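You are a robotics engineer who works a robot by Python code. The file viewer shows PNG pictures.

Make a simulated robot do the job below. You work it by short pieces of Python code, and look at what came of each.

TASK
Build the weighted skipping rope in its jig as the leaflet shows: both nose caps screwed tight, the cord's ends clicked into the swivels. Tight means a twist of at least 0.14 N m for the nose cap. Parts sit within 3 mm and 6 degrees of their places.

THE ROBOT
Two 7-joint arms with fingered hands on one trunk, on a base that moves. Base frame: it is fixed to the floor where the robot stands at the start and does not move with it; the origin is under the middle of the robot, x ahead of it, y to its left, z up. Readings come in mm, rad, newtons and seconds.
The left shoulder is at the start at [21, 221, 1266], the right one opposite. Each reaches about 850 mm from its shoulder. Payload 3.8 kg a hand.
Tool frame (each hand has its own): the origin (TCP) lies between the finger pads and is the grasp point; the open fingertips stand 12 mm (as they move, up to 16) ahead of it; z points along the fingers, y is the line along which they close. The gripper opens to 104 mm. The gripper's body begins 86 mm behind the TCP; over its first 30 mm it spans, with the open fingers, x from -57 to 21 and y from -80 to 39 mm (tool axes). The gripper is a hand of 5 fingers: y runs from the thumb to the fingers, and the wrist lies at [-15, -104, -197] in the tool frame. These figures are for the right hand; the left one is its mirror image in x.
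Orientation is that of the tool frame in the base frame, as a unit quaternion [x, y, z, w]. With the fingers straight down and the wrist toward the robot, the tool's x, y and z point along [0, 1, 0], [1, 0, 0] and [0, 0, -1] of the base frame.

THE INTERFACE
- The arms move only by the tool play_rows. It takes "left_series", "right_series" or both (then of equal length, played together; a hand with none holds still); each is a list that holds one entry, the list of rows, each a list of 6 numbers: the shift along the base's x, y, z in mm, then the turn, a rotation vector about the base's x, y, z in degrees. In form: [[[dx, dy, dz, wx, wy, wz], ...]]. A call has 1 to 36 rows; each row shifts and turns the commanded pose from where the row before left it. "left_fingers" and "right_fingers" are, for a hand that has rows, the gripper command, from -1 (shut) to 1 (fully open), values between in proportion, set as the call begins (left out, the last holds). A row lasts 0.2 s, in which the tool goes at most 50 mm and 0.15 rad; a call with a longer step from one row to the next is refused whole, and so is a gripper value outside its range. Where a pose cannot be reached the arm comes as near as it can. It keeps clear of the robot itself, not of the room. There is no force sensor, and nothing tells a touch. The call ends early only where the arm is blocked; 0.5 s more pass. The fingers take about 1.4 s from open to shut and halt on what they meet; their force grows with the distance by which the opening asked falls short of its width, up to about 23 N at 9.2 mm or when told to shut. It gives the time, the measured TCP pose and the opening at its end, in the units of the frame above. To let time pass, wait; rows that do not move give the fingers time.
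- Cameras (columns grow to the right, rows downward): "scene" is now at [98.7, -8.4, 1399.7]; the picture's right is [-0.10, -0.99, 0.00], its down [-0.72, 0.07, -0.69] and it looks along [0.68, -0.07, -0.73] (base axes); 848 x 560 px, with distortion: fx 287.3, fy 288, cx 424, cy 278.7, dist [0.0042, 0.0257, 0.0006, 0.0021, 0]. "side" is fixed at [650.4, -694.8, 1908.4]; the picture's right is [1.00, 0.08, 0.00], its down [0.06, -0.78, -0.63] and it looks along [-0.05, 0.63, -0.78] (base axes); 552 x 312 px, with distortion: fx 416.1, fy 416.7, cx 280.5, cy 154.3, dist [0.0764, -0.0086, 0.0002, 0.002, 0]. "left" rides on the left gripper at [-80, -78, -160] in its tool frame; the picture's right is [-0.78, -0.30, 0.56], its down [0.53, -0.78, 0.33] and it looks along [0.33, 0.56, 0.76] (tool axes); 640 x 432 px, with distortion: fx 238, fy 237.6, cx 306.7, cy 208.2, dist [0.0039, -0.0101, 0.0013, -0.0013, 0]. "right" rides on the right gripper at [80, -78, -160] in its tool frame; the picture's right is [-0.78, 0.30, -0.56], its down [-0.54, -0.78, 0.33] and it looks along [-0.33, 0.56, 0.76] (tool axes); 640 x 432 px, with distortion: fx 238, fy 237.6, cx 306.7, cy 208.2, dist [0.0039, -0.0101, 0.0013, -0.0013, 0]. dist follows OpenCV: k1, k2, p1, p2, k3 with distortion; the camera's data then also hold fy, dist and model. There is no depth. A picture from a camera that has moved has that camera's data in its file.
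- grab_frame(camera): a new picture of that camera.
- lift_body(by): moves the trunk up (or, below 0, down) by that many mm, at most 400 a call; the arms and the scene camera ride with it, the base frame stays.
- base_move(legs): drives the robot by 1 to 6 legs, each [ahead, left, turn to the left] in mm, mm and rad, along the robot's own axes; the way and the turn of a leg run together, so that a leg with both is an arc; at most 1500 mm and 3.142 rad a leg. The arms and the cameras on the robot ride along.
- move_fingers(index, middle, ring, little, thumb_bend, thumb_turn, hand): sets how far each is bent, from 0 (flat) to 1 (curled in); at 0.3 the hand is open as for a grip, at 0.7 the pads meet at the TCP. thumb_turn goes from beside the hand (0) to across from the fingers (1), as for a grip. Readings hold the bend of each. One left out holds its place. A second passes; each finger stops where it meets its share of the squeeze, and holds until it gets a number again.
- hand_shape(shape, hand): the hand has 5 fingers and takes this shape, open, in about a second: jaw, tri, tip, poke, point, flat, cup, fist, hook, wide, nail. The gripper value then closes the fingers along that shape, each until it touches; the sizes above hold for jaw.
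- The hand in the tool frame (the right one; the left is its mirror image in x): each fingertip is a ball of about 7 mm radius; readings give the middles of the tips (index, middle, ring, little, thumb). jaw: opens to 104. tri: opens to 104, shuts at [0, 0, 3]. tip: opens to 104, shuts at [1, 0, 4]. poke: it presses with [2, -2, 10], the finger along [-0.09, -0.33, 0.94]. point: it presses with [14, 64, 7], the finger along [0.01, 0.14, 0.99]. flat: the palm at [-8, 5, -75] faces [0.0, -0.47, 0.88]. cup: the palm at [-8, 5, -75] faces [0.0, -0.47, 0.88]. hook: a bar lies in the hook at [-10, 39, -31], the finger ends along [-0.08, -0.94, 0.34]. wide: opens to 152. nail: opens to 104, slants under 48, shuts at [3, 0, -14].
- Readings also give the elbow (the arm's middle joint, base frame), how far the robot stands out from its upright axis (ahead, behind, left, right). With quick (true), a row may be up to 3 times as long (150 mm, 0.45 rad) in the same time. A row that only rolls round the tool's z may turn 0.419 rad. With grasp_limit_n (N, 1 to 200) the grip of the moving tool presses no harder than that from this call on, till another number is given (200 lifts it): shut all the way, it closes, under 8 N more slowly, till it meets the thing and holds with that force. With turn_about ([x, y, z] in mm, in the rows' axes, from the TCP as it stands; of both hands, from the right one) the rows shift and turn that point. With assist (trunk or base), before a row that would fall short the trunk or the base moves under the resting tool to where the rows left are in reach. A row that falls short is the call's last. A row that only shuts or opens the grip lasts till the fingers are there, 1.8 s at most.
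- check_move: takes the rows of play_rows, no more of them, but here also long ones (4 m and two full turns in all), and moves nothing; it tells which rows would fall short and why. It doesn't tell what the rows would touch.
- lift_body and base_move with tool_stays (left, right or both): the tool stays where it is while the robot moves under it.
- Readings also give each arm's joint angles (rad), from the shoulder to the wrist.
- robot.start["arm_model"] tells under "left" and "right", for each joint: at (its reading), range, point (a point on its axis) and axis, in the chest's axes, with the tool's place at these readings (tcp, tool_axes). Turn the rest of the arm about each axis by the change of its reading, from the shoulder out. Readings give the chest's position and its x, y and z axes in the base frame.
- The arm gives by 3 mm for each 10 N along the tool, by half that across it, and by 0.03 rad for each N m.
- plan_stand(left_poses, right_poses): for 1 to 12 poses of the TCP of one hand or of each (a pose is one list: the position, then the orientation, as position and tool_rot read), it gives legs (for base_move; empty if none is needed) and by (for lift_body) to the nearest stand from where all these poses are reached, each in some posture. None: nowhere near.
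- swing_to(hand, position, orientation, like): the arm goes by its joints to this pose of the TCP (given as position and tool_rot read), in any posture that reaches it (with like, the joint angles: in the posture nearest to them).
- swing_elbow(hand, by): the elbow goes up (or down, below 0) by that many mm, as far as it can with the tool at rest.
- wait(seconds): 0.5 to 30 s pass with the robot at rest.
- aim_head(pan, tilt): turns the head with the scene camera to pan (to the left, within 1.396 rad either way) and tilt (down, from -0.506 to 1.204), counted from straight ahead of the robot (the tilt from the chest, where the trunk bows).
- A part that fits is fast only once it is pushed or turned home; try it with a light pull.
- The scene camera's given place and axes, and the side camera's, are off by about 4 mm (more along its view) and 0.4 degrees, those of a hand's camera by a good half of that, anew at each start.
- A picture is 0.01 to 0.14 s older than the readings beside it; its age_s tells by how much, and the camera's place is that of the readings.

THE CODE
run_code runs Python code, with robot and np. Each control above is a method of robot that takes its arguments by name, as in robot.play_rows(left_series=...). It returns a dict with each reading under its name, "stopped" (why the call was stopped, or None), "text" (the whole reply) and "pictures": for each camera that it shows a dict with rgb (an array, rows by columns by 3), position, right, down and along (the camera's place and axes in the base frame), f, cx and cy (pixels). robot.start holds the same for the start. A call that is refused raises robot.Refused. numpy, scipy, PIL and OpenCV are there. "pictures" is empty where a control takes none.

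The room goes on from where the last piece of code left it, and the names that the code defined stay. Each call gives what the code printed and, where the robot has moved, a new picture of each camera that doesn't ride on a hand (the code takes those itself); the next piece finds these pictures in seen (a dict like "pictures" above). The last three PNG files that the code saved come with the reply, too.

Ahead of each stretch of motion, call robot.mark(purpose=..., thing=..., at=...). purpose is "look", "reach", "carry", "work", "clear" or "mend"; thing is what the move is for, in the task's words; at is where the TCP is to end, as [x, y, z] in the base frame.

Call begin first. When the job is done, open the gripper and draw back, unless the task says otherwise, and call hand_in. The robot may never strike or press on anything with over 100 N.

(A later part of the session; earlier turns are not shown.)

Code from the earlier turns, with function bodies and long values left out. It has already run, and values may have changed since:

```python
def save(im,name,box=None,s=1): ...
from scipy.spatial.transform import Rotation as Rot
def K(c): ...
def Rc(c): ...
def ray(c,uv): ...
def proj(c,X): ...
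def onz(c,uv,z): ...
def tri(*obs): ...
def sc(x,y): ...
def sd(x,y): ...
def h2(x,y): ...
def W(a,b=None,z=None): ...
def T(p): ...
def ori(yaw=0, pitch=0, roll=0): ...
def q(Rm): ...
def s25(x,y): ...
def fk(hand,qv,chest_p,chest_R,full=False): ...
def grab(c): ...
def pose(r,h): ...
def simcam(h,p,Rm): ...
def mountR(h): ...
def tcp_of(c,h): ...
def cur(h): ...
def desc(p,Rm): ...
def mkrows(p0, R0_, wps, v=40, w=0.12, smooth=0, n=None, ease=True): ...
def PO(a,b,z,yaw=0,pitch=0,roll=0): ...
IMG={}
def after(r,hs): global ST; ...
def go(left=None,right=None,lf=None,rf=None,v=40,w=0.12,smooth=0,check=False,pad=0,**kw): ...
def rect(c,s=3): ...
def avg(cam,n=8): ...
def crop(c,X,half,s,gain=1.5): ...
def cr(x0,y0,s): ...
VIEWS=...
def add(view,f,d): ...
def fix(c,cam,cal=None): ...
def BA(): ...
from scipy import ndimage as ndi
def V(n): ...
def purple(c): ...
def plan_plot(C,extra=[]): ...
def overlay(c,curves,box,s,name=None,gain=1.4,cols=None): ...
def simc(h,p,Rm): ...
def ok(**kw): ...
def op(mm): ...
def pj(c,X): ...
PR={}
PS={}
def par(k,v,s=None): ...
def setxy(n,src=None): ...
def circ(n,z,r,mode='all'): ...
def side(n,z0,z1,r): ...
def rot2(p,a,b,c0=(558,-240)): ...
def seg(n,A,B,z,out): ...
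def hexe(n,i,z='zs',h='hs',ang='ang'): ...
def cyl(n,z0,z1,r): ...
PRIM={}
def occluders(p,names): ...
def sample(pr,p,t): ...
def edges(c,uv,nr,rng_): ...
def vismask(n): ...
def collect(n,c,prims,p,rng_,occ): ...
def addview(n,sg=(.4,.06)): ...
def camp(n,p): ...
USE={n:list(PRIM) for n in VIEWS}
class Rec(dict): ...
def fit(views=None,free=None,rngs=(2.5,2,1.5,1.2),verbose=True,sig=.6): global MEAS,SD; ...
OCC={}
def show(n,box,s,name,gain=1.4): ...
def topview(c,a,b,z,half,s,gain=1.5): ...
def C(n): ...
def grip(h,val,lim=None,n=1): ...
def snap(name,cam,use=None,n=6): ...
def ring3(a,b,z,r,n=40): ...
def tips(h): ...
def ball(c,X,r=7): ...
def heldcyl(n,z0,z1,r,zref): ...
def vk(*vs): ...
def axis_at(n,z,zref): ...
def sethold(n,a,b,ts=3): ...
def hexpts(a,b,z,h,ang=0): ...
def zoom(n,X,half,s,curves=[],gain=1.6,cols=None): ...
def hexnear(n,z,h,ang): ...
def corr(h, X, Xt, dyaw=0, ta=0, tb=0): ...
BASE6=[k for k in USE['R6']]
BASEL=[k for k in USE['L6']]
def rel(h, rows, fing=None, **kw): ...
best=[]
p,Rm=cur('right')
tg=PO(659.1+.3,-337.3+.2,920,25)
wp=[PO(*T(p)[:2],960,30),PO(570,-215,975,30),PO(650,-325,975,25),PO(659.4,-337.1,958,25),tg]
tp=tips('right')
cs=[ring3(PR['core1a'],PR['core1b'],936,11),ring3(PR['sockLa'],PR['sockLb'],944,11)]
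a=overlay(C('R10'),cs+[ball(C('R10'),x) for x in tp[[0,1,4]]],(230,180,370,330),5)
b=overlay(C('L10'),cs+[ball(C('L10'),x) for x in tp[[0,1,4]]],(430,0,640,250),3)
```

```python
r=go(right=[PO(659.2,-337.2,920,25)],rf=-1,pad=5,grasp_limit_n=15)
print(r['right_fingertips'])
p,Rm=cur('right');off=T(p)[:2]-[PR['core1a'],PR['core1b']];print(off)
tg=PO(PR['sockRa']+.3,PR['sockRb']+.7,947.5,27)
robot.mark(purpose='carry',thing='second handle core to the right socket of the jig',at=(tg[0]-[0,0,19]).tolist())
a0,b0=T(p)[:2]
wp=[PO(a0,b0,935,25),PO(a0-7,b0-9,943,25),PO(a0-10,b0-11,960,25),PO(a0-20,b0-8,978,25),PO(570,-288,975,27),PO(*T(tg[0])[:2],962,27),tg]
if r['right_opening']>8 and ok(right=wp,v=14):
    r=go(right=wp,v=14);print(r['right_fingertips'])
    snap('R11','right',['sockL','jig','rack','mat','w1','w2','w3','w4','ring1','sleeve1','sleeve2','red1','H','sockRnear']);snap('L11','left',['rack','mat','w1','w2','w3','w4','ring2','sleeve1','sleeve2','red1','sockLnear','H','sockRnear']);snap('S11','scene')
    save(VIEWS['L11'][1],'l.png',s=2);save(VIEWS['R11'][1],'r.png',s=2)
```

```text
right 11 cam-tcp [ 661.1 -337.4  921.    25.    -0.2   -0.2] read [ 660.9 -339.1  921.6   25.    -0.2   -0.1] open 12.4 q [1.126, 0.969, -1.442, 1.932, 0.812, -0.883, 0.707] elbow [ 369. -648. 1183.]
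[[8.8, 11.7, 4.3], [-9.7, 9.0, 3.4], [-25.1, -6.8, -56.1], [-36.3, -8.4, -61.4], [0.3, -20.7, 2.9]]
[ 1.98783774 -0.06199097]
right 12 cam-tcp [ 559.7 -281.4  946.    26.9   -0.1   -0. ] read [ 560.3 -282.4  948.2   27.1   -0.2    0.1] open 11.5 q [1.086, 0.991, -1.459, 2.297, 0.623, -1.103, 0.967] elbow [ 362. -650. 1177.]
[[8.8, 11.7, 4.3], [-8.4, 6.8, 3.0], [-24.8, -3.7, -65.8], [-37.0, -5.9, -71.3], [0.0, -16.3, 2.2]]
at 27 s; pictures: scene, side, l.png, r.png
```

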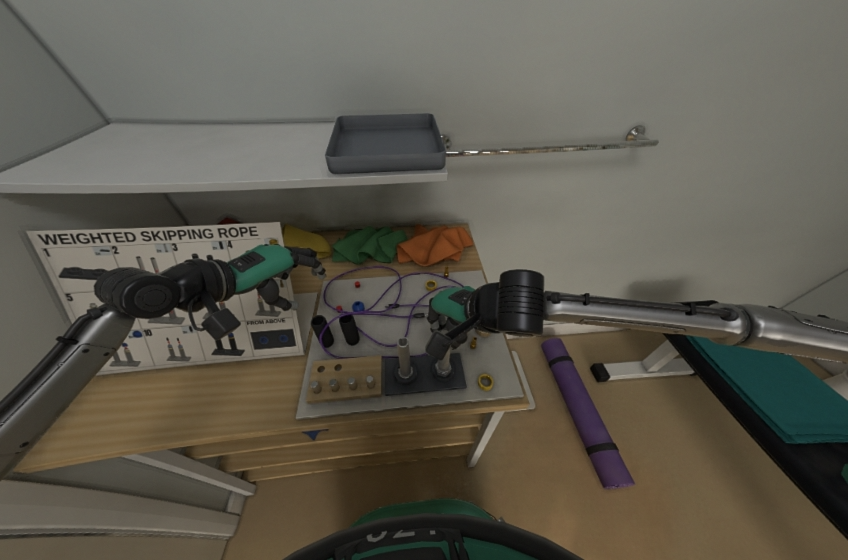

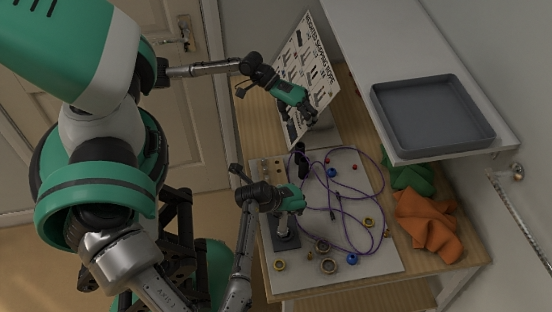

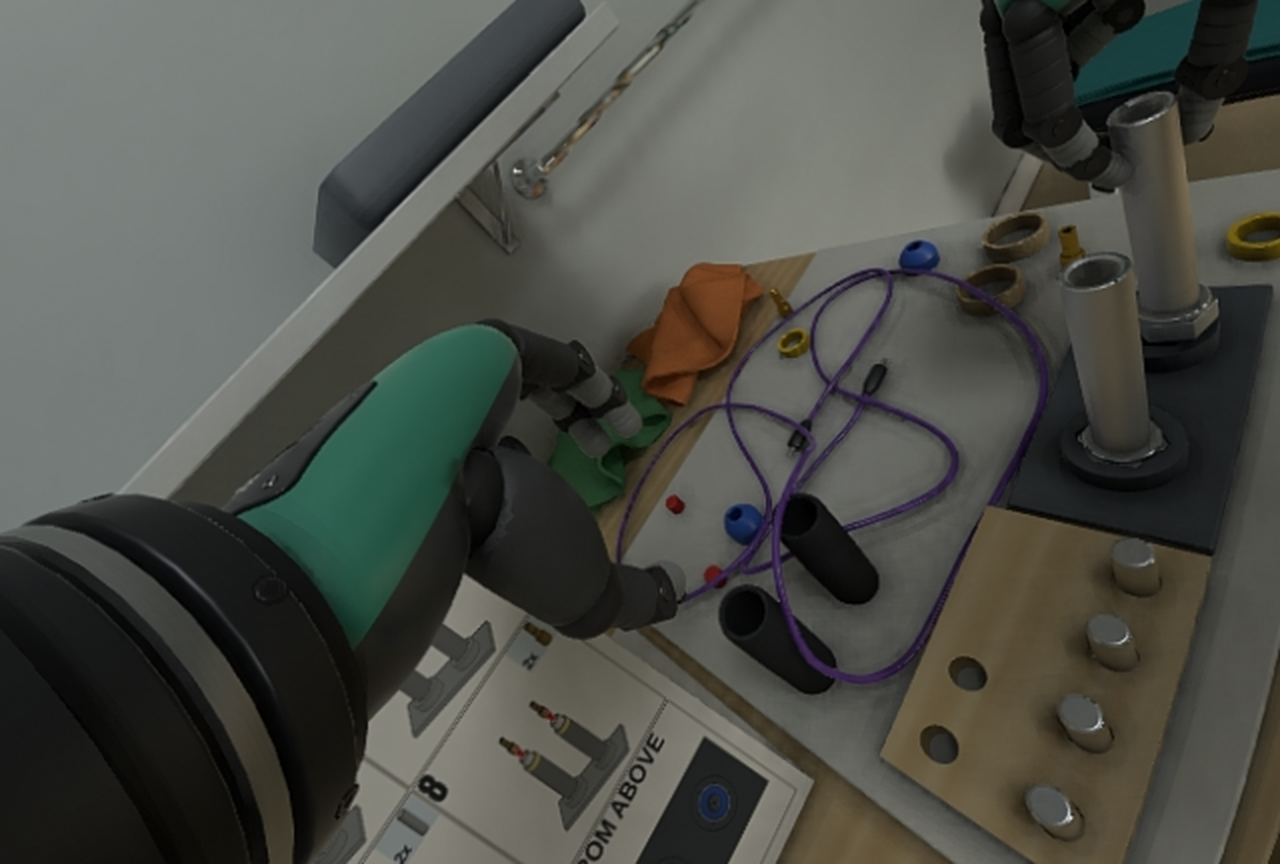

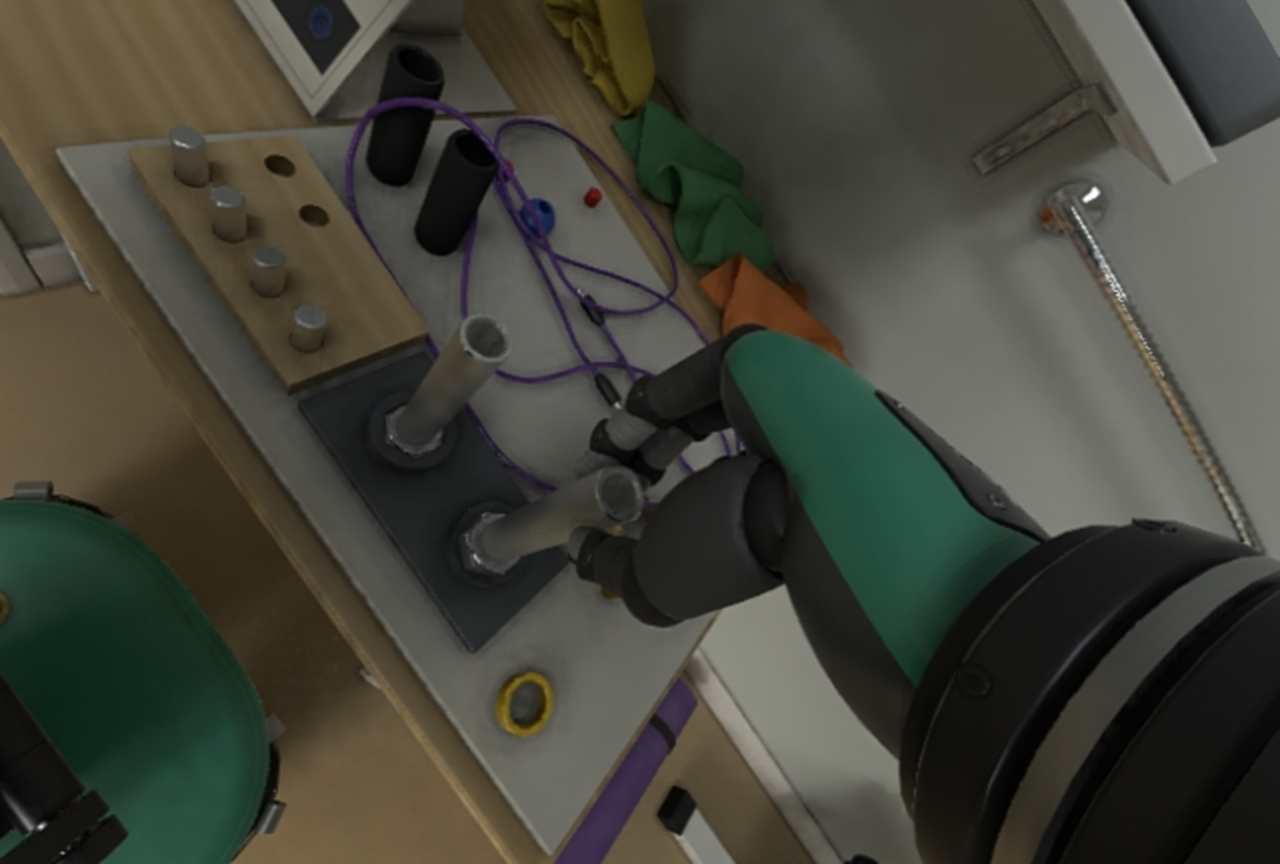

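```python
CMD={};ERR={'left':[],'right':[]}
p,Rm=cur('right');CMD['right']=[W(559.6,-281.3,946.4),Rm]
ERR['right']=[W(e) for e in [(0.9,-1.8,0.4),(-1.3,-.4,-.5),(-.6,-.3,-.1),(-.1,-1.2,1.2),(1.4,-1.4,.9),(.5,-1.7,.3),(-1.8,.1,.1),(.1,-.1,1.1),(.1,-.1,-.4)]]
CMD['left']=list(cur('left'));ERR['left']=[np.zeros(3)]
def advance(h,rows):
    for x in rows: CMD[h][0]=CMD[h][0]+np.array(x[:3]);CMD[h][1]=Rot.from_rotvec(np.radians(x[3:])).as_matrix()@CMD[h][1]
def start(h,rho):
    p,Rm=cur(h);b=np.median(ERR[h][-12:],0);e=p-CMD[h][0]
    return CMD[h][0]+b+rho*(e-b),CMD[h][1]
def play(a,lf=None,rf=None,contact=False,**kw):
    args={h+'_series':[a[h]] for h in a}
    if lf is not None: args['left_fingers']=lf
    if rf is not None: args['right_fingers']=rf
    r=robot.play_rows(**args,**kw);after(r,list(a))
    for h in a:
        advance(h,a[h]);p,Rm=tcp_of(IMG[h],h);e=p-CMD[h][0];er=np.degrees(Rot.from_matrix(Rm@CMD[h][1].T).as_rotvec())
        b=np.median(ERR[h][-12:],0);print('   err',T(e-b).round(1),T(er).round(1))
        if r['stopped'] or np.linalg.norm(e-b)>15: print('RESET CMD',r['text'][:400]);CMD[h]=[p-b,Rm]
        elif not contact and np.linalg.norm(e-b)<3: ERR[h].append(e)
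    return r
def go(left=None,right=None,lf=None,rf=None,v=40,w=0.12,smooth=0,pad=0,rho=None,**kw):
    a={};st={}
    for h,wp in (('left',left),('right',right)):
        if wp is not None:
            d=np.linalg.norm(wp[-1][0]-CMD[h][0])+100*(len(wp)>2)
            st[h]=(start(h,rho if rho is not None else (.4 if d<15 else 0)),wp);a[h]=mkrows(*st[h][0],wp,v,w,smooth)
    N=max(len(x) for x in a.values())
    for h in a:
        if len(a[h])<N: a[h]=mkrows(*st[h][0],st[h][1],v,w,smooth,n=N)
        a[h]=a[h]+[[0]*6]*pad
        t=robot.check_move(**{h+'_series':[a[h]]})['text']
        if 'every row is in reach' not in t: raise Exception(t)
    return play(a,lf,rf,**kw)
def rel(h,rows,fing=None,**kw):
    R_=[np.r_[W(x[:3]),W(x[3:]) if len(x)>3 else [0,0,0]].round(4).tolist() for x in rows]
    return play({h:R_},**{h[0]+'f':fing},**kw)
def grip(h,val,lim=None,n=1):
    kw={} if lim is None else {'grasp_limit_n':lim}
    r=rel(h,[[0,0,0]]*n,val,contact=True,**kw);print(r[h+'_fingertips']);return r
PRIM['H']=[heldcyl('H',850,935,'rc',834)]+hexnear('H','Hz','Hh','Hang')
PR['Ha']=PR['sockRa']-1;PR['Hb']=PR['sockRb'];PR['Hz']=833.5;PR['Hang']=0;PR['Hta']=PR['Htb']=0
OCC['L11']=OCC['R11']=[('cl',PR['sockLa'],PR['sockLb'],830,946,13)]
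fit(['R11','L11'],free=vk('R11','L11')+['Ha','Hb','Hta','Htb','Hz','Hang'],rngs=(2.5,1.5,1.2,1.0))
print('off',PR['Ha']-PR['sockRa'],PR['Hb']-PR['sockRb'],PR['Hta'],PR['Htb'])
save(np.hstack([show('L11',(545,120,625,190),8,None,2),show('R11',(215,235,295,305),8,None,2)]),'d.png')
```

```text
R11 483 mad 0.21 [ 0.4   0.39 -0.69  0.04 -0.    0.02]
L11 447 mad 0.17 [-0.2  -0.15 -0.03  0.03  0.04  0.02]
Ha 557.3(0.5), Hang 8.9(3.2), Hb -282.8(0.4), Hta 1.2(0.6), Htb 0.5(0.4), Hz 833.9(0.8)
off -2.039971592593247 -0.6866876887426656 1.155061476573647 0.462924956233608
at 27 s; pictures: d.png
```

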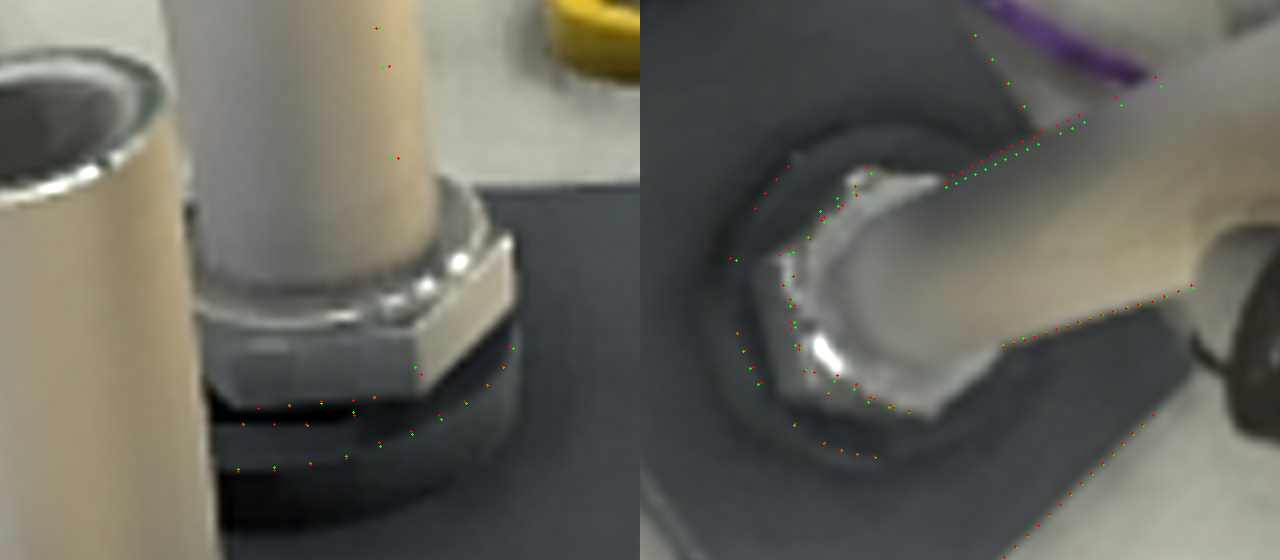

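```python
cl=cr(545,120,8);crr=cr(215,235,8)
for uv in [(240,410),(418,395),(515,300)]: print(T(onz(C('L11'),cl(*uv),834.5)).round(1))
for uv in [(755,275),(778,393)]: print(T(onz(C('R11'),crr(uv[0]-640,uv[1]),834.5)).round(1))
for uv in [(783,258),(858,172),(935,415)]: print(T(onz(C('R11'),crr(uv[0]-640,uv[1]),846)).round(1))
PR['Ha']=553.5;PR['Hb']=-282.5;PR['Hz']=834.5;PR['Hang']=14;PR['Hta']=2.5;PR['Htb']=0
USE['L11'].remove('sockRnear');USE['R11'].remove('sockRnear')
fit(['R11','L11'],free=vk('R11','L11')+['Ha','Hb','Hta','Htb','Hz','Hang'],rngs=(2.5,1.5,1.2,1.0))
print('off',PR['Ha']-PR['sockRa'],PR['Hb']-PR['sockRb'],PR['Hta'],PR['Htb'])
save(np.hstack([show('L11',(535,40,635,190),6,None,2),show('R11',(215,185,335,335),6,None,2)]),'d.png')
```

```text
[ 559.6 -266.7  834.5]
[ 543.  -269.4  834.5]
[ 536.3 -286.4  834.5]
[ 542.8 -268.1  834.5]
[ 536.3 -283.   834.5]
[ 543.3 -267.6  846. ]
[ 558.5 -264.3  846. ]
[ 547.9 -297.4  846. ]
R11 456 mad 0.2 [ 0.42  0.37 -0.67  0.04 -0.    0.03]
L11 449 mad 0.15 [-0.19 -0.15 -0.03  0.03  0.04  0.02]
Ha 553.0(0.4), Hang 8.5(2.7), Hb -281.2(0.4), Hta 1.8(0.3), Htb 0.4(0.4), Hz 836.4(0.8)
off -6.326591063699652 0.8927127730099755 1.7877342196989596 0.42453781056721906
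at 27 s; pictures: d.png
```

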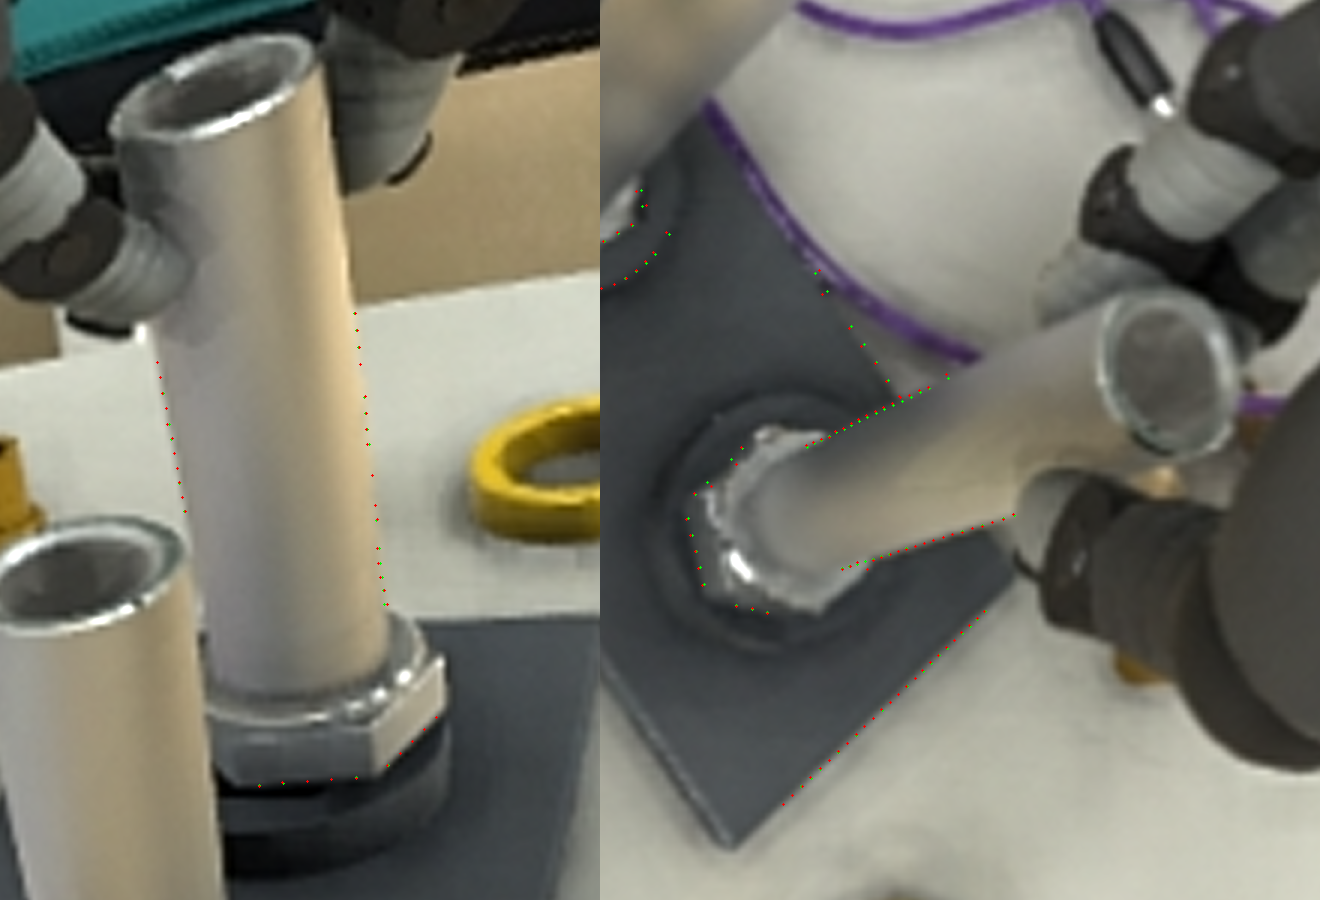

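```python
tg=corr('right',[PR['Ha'],PR['Hb'],PR['Hz']],[PR['sockRa'],PR['sockRb'],834.5],-9,1.8,.4);print(desc(*tg))
r=go(right=[tg],v=3,w=.05)
BR_=list(USE['R11']);BL_=list(USE['L11'])
snap('R12','right',BR_);snap('L12','left',BL_);OCC['L12']=OCC['R12']=OCC['L11']
PR['Ha']=PR['sockRa'];PR['Hb']=PR['sockRb'];PR['Hz']=834.5;PR['Hang']=0;PR['Hta']=PR['Htb']=0
fit(['R12','L12'],free=vk('R12','L12')+['Ha','Hb','Hta','Htb','Hz','Hang'],rngs=(2,1.5,1.2,1.0))
print('off',PR['Ha']-PR['sockRa'],PR['Hb']-PR['sockRb'],PR['Hta'],PR['Htb'])
save(np.hstack([show('L12',(545,120,625,190),8,None,2),show('R12',(215,235,295,305),8,None,2)]),'d.png')
```

```text
[ 562.4 -283.8  944.2   17.9    1.7   -0.3]
right 13 cam-tcp [ 562.6 -283.8  945.5   18.3    2.1   -0.4] read [ 563.3 -285.1  946.3   18.3    2.1   -0.5] open 11.2 q [1.042, 0.962, -1.45, 2.32, 0.483, -1.213, 1.148] elbow [ 361. -646. 1168.]
   err [0.2 0.2 1. ] [ 0.  -0.4  0.3]
R12 458 mad 0.28 [-0.06  0.72 -0.5   0.01  0.11  0.27]
L12 437 mad 0.15 [-0.17 -0.18 -0.12  0.02  0.03  0.01]
Ha 558.8(0.4), Hang -1.5(2.6), Hb -280.8(0.4), Hta 0.8(0.3), Htb -0.9(0.4), Hz 834.6(0.8)
off -0.6169352221423878 1.3633373055911306 0.825435636556288 -0.9021406134487266
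at 28 s; pictures: scene, side, d.png
```

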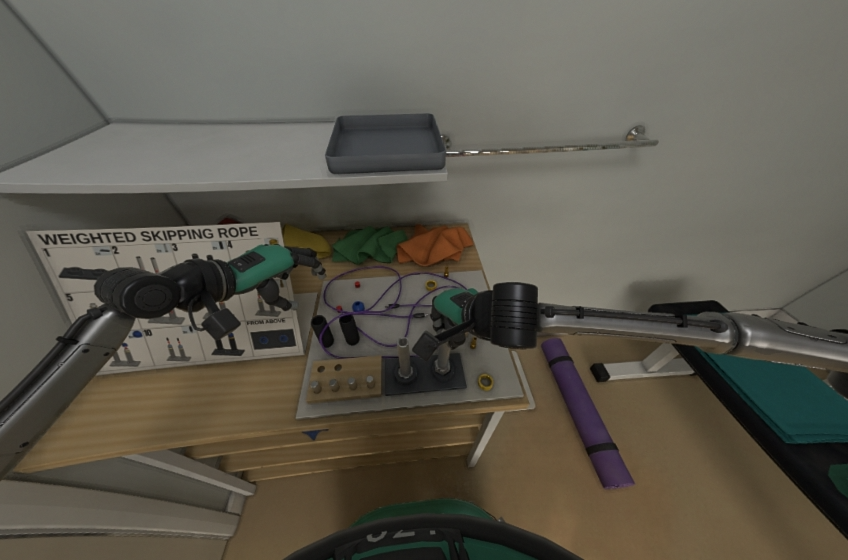

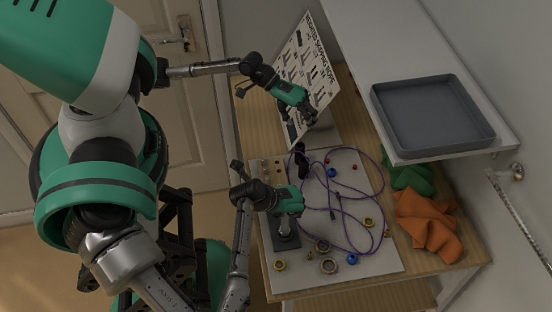

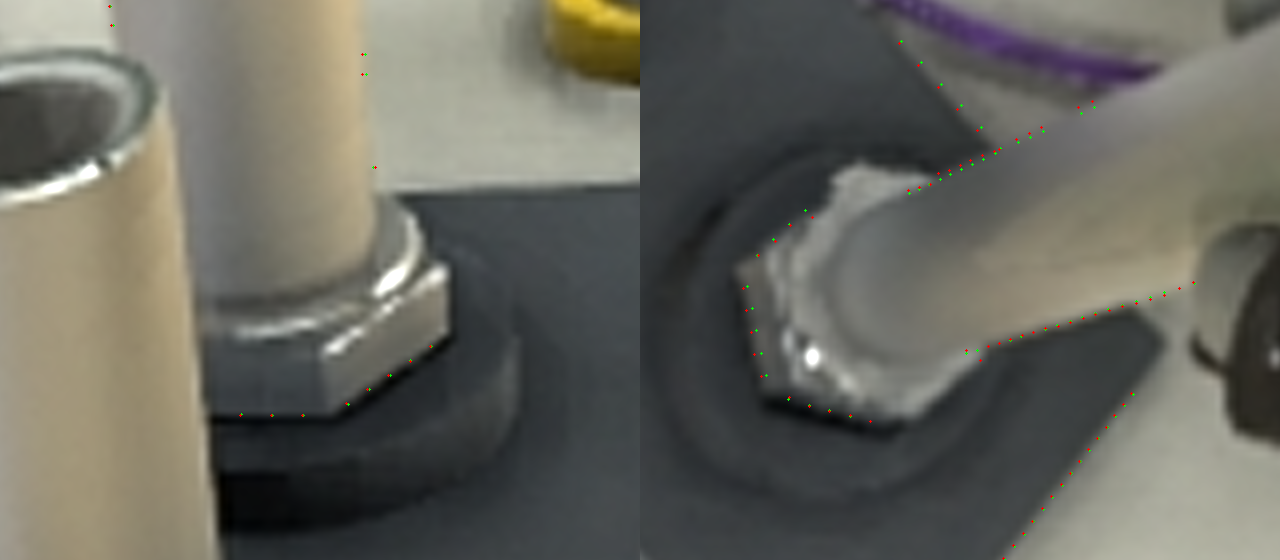

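```python
print(desc(*cur('right')))
PRIM['sockRo']=[circ('sockR','zs','rs','near')];PRIM['sockLo']=[circ('sockL','zs','rs','near')]
snap('R12','right',[k for k in BR_ if k!='sockL']+['sockRo','sockLo']);snap('L12','left',BL_+['sockRo'])
for k in vk('R12'): PS[k]=(0,PS[k][1]*2)
PR['Ha']=PR['sockRa'];PR['Hb']=PR['sockRb']+2.5;PR['Hz']=834.5;PR['Hang']=0;PR['Hta']=PR['Htb']=0
fit(['R12','L12'],free=vk('R12','L12')+['Ha','Hb','Hta','Htb','Hz','Hang'],rngs=(3,2.5,2,1.5,1.2,1.0))
print('off',PR['Ha']-PR['sockRa'],PR['Hb']-PR['sockRb'],PR['Hta'],PR['Htb'])
save(np.hstack([show('L12',(535,40,635,190),6,None,2),show('R12',(215,185,335,335),6,None,2)]),'d.png');show('R12',(0,0,400,432),2.5,'r.png');
```

```text
[ 562.6 -283.8  945.5   18.3    2.1   -0.4]
R12 437 mad 0.2 [ 0.49  0.43 -0.15  0.    0.2   0.37]
L12 445 mad 0.15 [-0.18 -0.18 -0.12  0.02  0.03  0.02]
Ha 558.7(0.4), Hang -1.4(2.5), Hb -280.3(0.5), Hta 0.8(0.3), Htb -1.1(0.5), Hz 835.2(0.8)
off -0.654657544079214 1.8512181692627223 0.8284934215061976 -1.106067474738507
at 28 s; pictures: d.png, r.png
```

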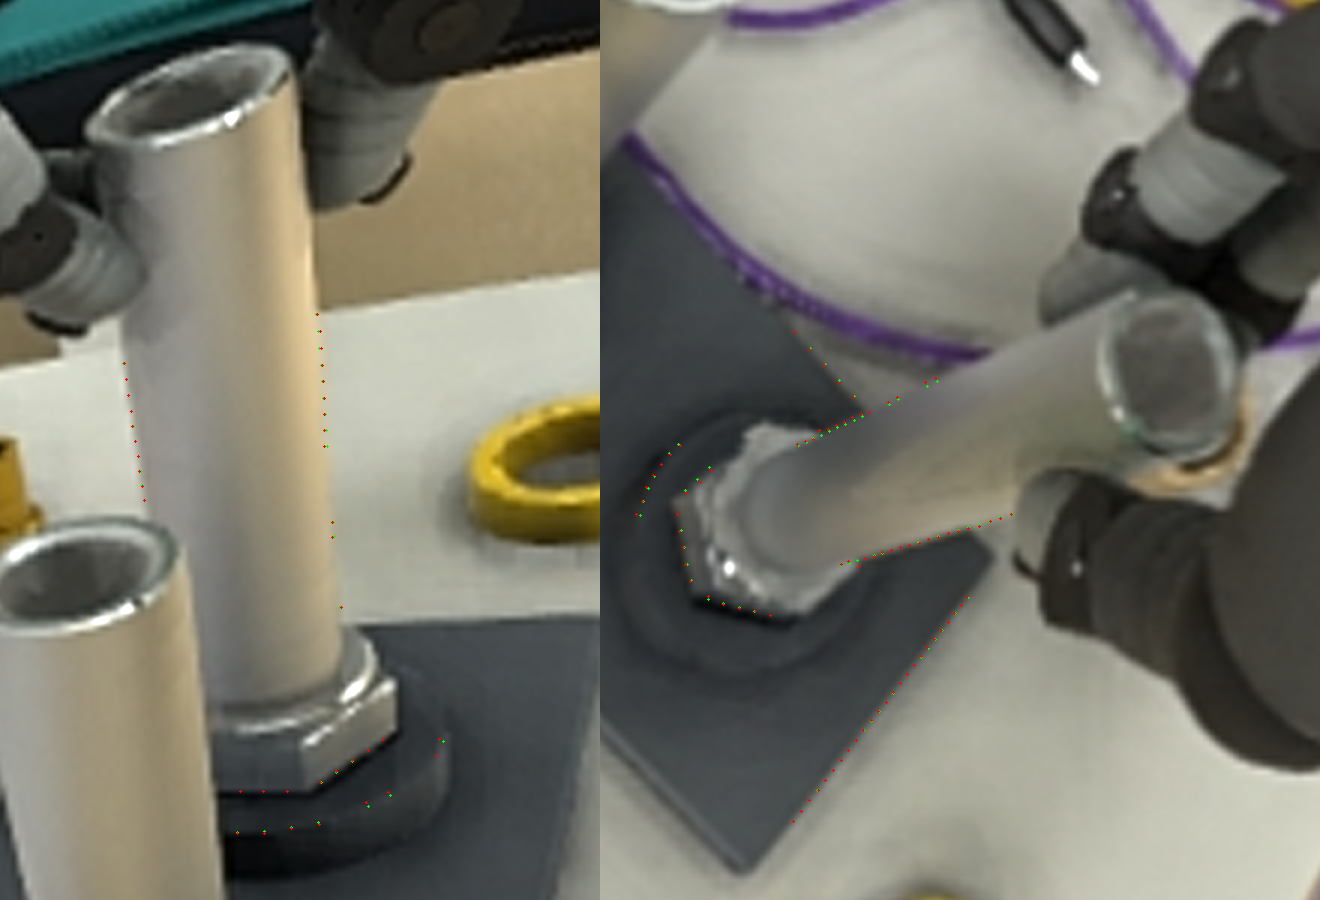

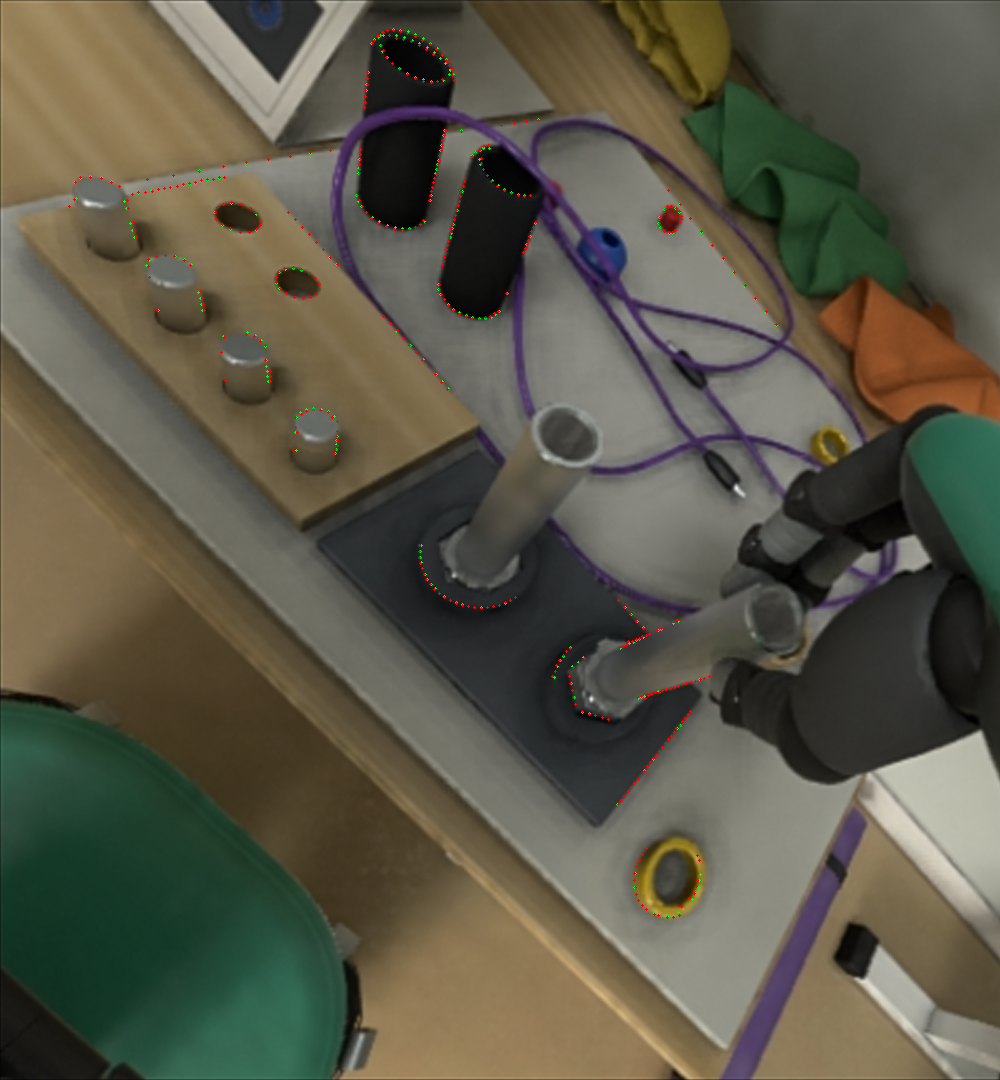

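```python
for k in list(PS):
    if '_' in k and k.split('_')[0] in VIEWS: PS[k]=(0,.5 if int(k[-1])<3 else .15)
def addview(n,sg=(.6,.2)):
    for i in range(6): par('%s_%d'%(n,i),0,sg[i//3])
r=rel('right',[[.5,-2.0,-.5],[0,0,0],[0,0,-3],[0,0,-3]])
snap('R13','right',USE['R12']);snap('L13','left',USE['L12']);OCC['L13']=OCC['R13']=OCC['L11']
PR['Ha']=PR['sockRa'];PR['Hb']=PR['sockRb'];PRIM['H']=[heldcyl('H',850,930,'rc',832)]
fit(['R13','L13'],free=vk('R13','L13')+['Ha','Hb','Hta','Htb'],rngs=(2.5,2,1.5,1.2,1.0))
print('off',PR['Ha']-PR['sockRa'],PR['Hb']-PR['sockRb'],PR['Hta'],PR['Htb'])
save(np.hstack([show('L13',(545,120,625,190),8,None,2),show('R13',(215,235,295,305),8,None,2)]),'d.png')
```

```text
right 14 cam-tcp [ 562.9 -285.   938.5   18.3    2.    -0.5] read [ 563.3 -286.4  939.7   18.3    2.1   -0.5] open 11.5 q [1.028, 0.967, -1.457, 2.311, 0.466, -1.197, 1.147] elbow [ 359. -646. 1167.]
   err [-0.1  1.   0.4] [-0.1 -0.4  0.3]
R13 422 mad 0.2 [ 1.25  0.21 -0.66  0.11 -0.09  0.09]
L13 442 mad 0.14 [-0.28 -0.18 -0.06  0.06  0.03  0.04]
Ha 560.1(1.1), Hb -283.0(0.9), Hta 0.4(0.8), Htb -1.0(0.8)
off 0.6835389793423019 -0.8782268627302301 0.43804430356818697 -0.9687395811734795
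at 29 s; pictures: scene, side, d.png
```

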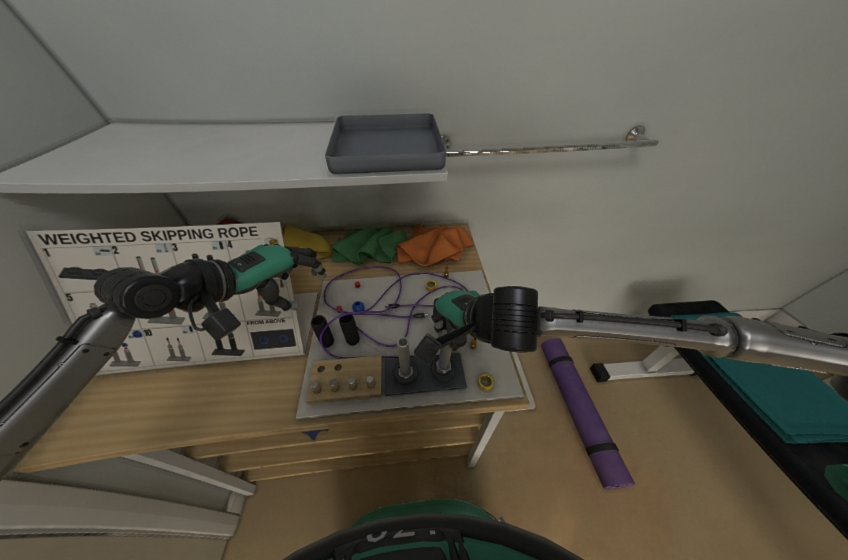

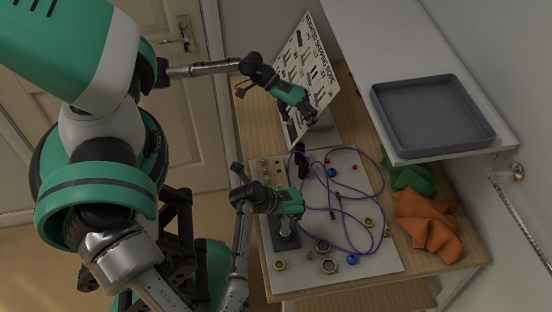

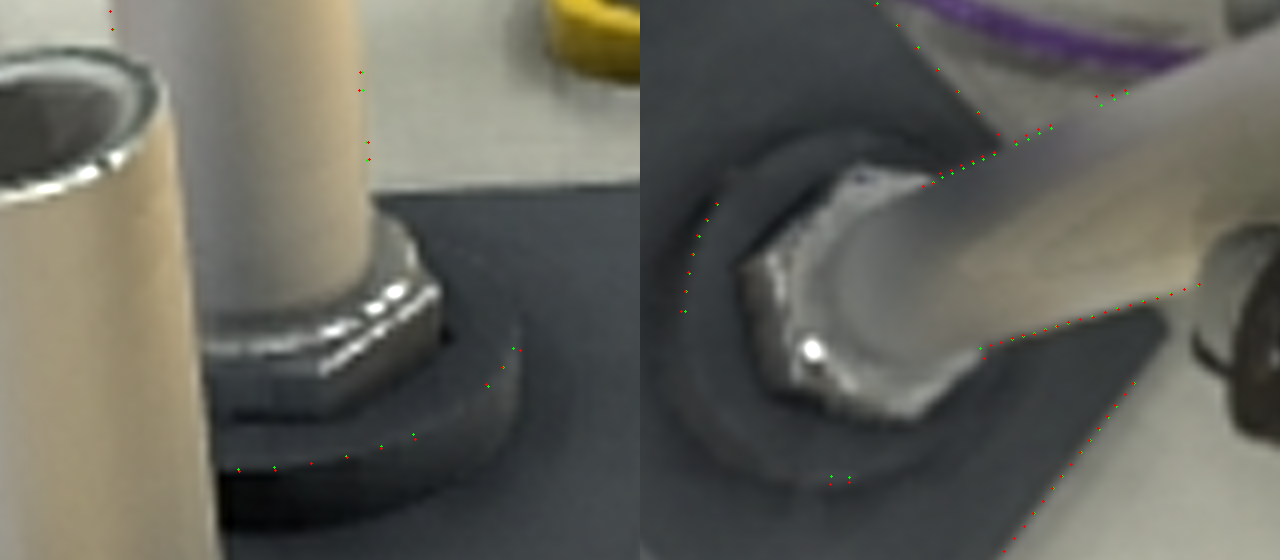

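```python
r=rel('right',[[0,0,-4],[0,0,-4],[0,0,-3.5]],contact=True)
robot.mark(purpose='clear',thing='second handle core',at=W(650,-445,1005).tolist())
r=grip('right',op(46))
p,Rm=cur('right')
r=go(right=[PO(*T(p)[:2],962,18),PO(580,-320,985,25,6),PO(650,-445,1005,40,27)],rf=op(52))
tg=PO(PR['sleeve1a'],PR['sleeve1b'],925,-55)
robot.mark(purpose='reach',thing='first grip sleeve',at=(tg[0]-[0,0,40]).tolist())
r=go(left=[PO(PR['sleeve1a'],PR['sleeve1b']-3,950,-55,3),tg],lf=op(50),v=30)
snap('R14','right',['rack','mat','jig','w1','w2','w3','w4','ring1','ring2','sleeve1','sleeve2','sockRo','sockLo']);snap('L14','left',['rack','jig','w1','w2','w3','w4','ring2','sleeve1','sleeve2','sockRo','sockLo','red1']);snap('S14','scene')
save(np.clip(VIEWS['L14'][1]['rgb']*1.3,0,255),'l.png',s=2);save(np.clip(VIEWS['R14'][1]['rgb']*1.3,0,255),'r.png',s=2)
```

```text
right 15 cam-tcp [ 562.9 -285.6  928.5   18.3    2.    -0.5] read [ 563.3 -285.8  929.3   18.5    2.    -0.4] open 11.5 q [1.009, 0.96, -1.468, 2.292, 0.436, -1.178, 1.154] elbow [ 356. -644. 1159.]
   err [0.  0.2 1.9] [-0.1 -0.4  0.4]
right 16 cam-tcp [ 563.  -286.   928.3   18.3    2.    -0.5] read [ 563.4 -286.2  929.1   18.3    2.1   -0.5] open 46.5 q [1.007, 0.96, -1.468, 2.292, 0.436, -1.178, 1.154] elbow [ 356. -644. 1159.]
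   err [ 0.1 -0.2  1.7] [-0.1 -0.4  0.4]
[[9.1, 29.8, 4.2], [-7.4, 29.0, 2.4], [-25.2, -7.3, -56.3], [-35.8, -8.9, -61.8], [0.3, -31.0, 3.6]]
right 17 cam-tcp [ 649.2 -446.9 1006.8   39.9   27.3   -0.1] read [ 651.1 -446.1 1006.9   39.8   27.3    0. ] open 51.3 q [1.058, 1.513, -1.407, 2.03, 2.204, -0.183, -0.897] elbow [ 240. -712. 1248.]
   err [-0.8 -1.9  1.8] [ 0.1 -0.3 -0.1]
left 18 cam-tcp [661.5 -23.3 925.1 -55.1   0.    0.1] read [660.3 -20.1 926.  -55.   -0.    0. ] open 50.3 q [0.442, 0.721, -0.445, 1.773, 1.126, -1.227, -0.497] elbow [ 315.  203. 1068.]
   err [1.4 0.  0.1] [ 0.  -0.1 -0.1]
at 35 s; pictures: scene, side, l.png, r.png
```

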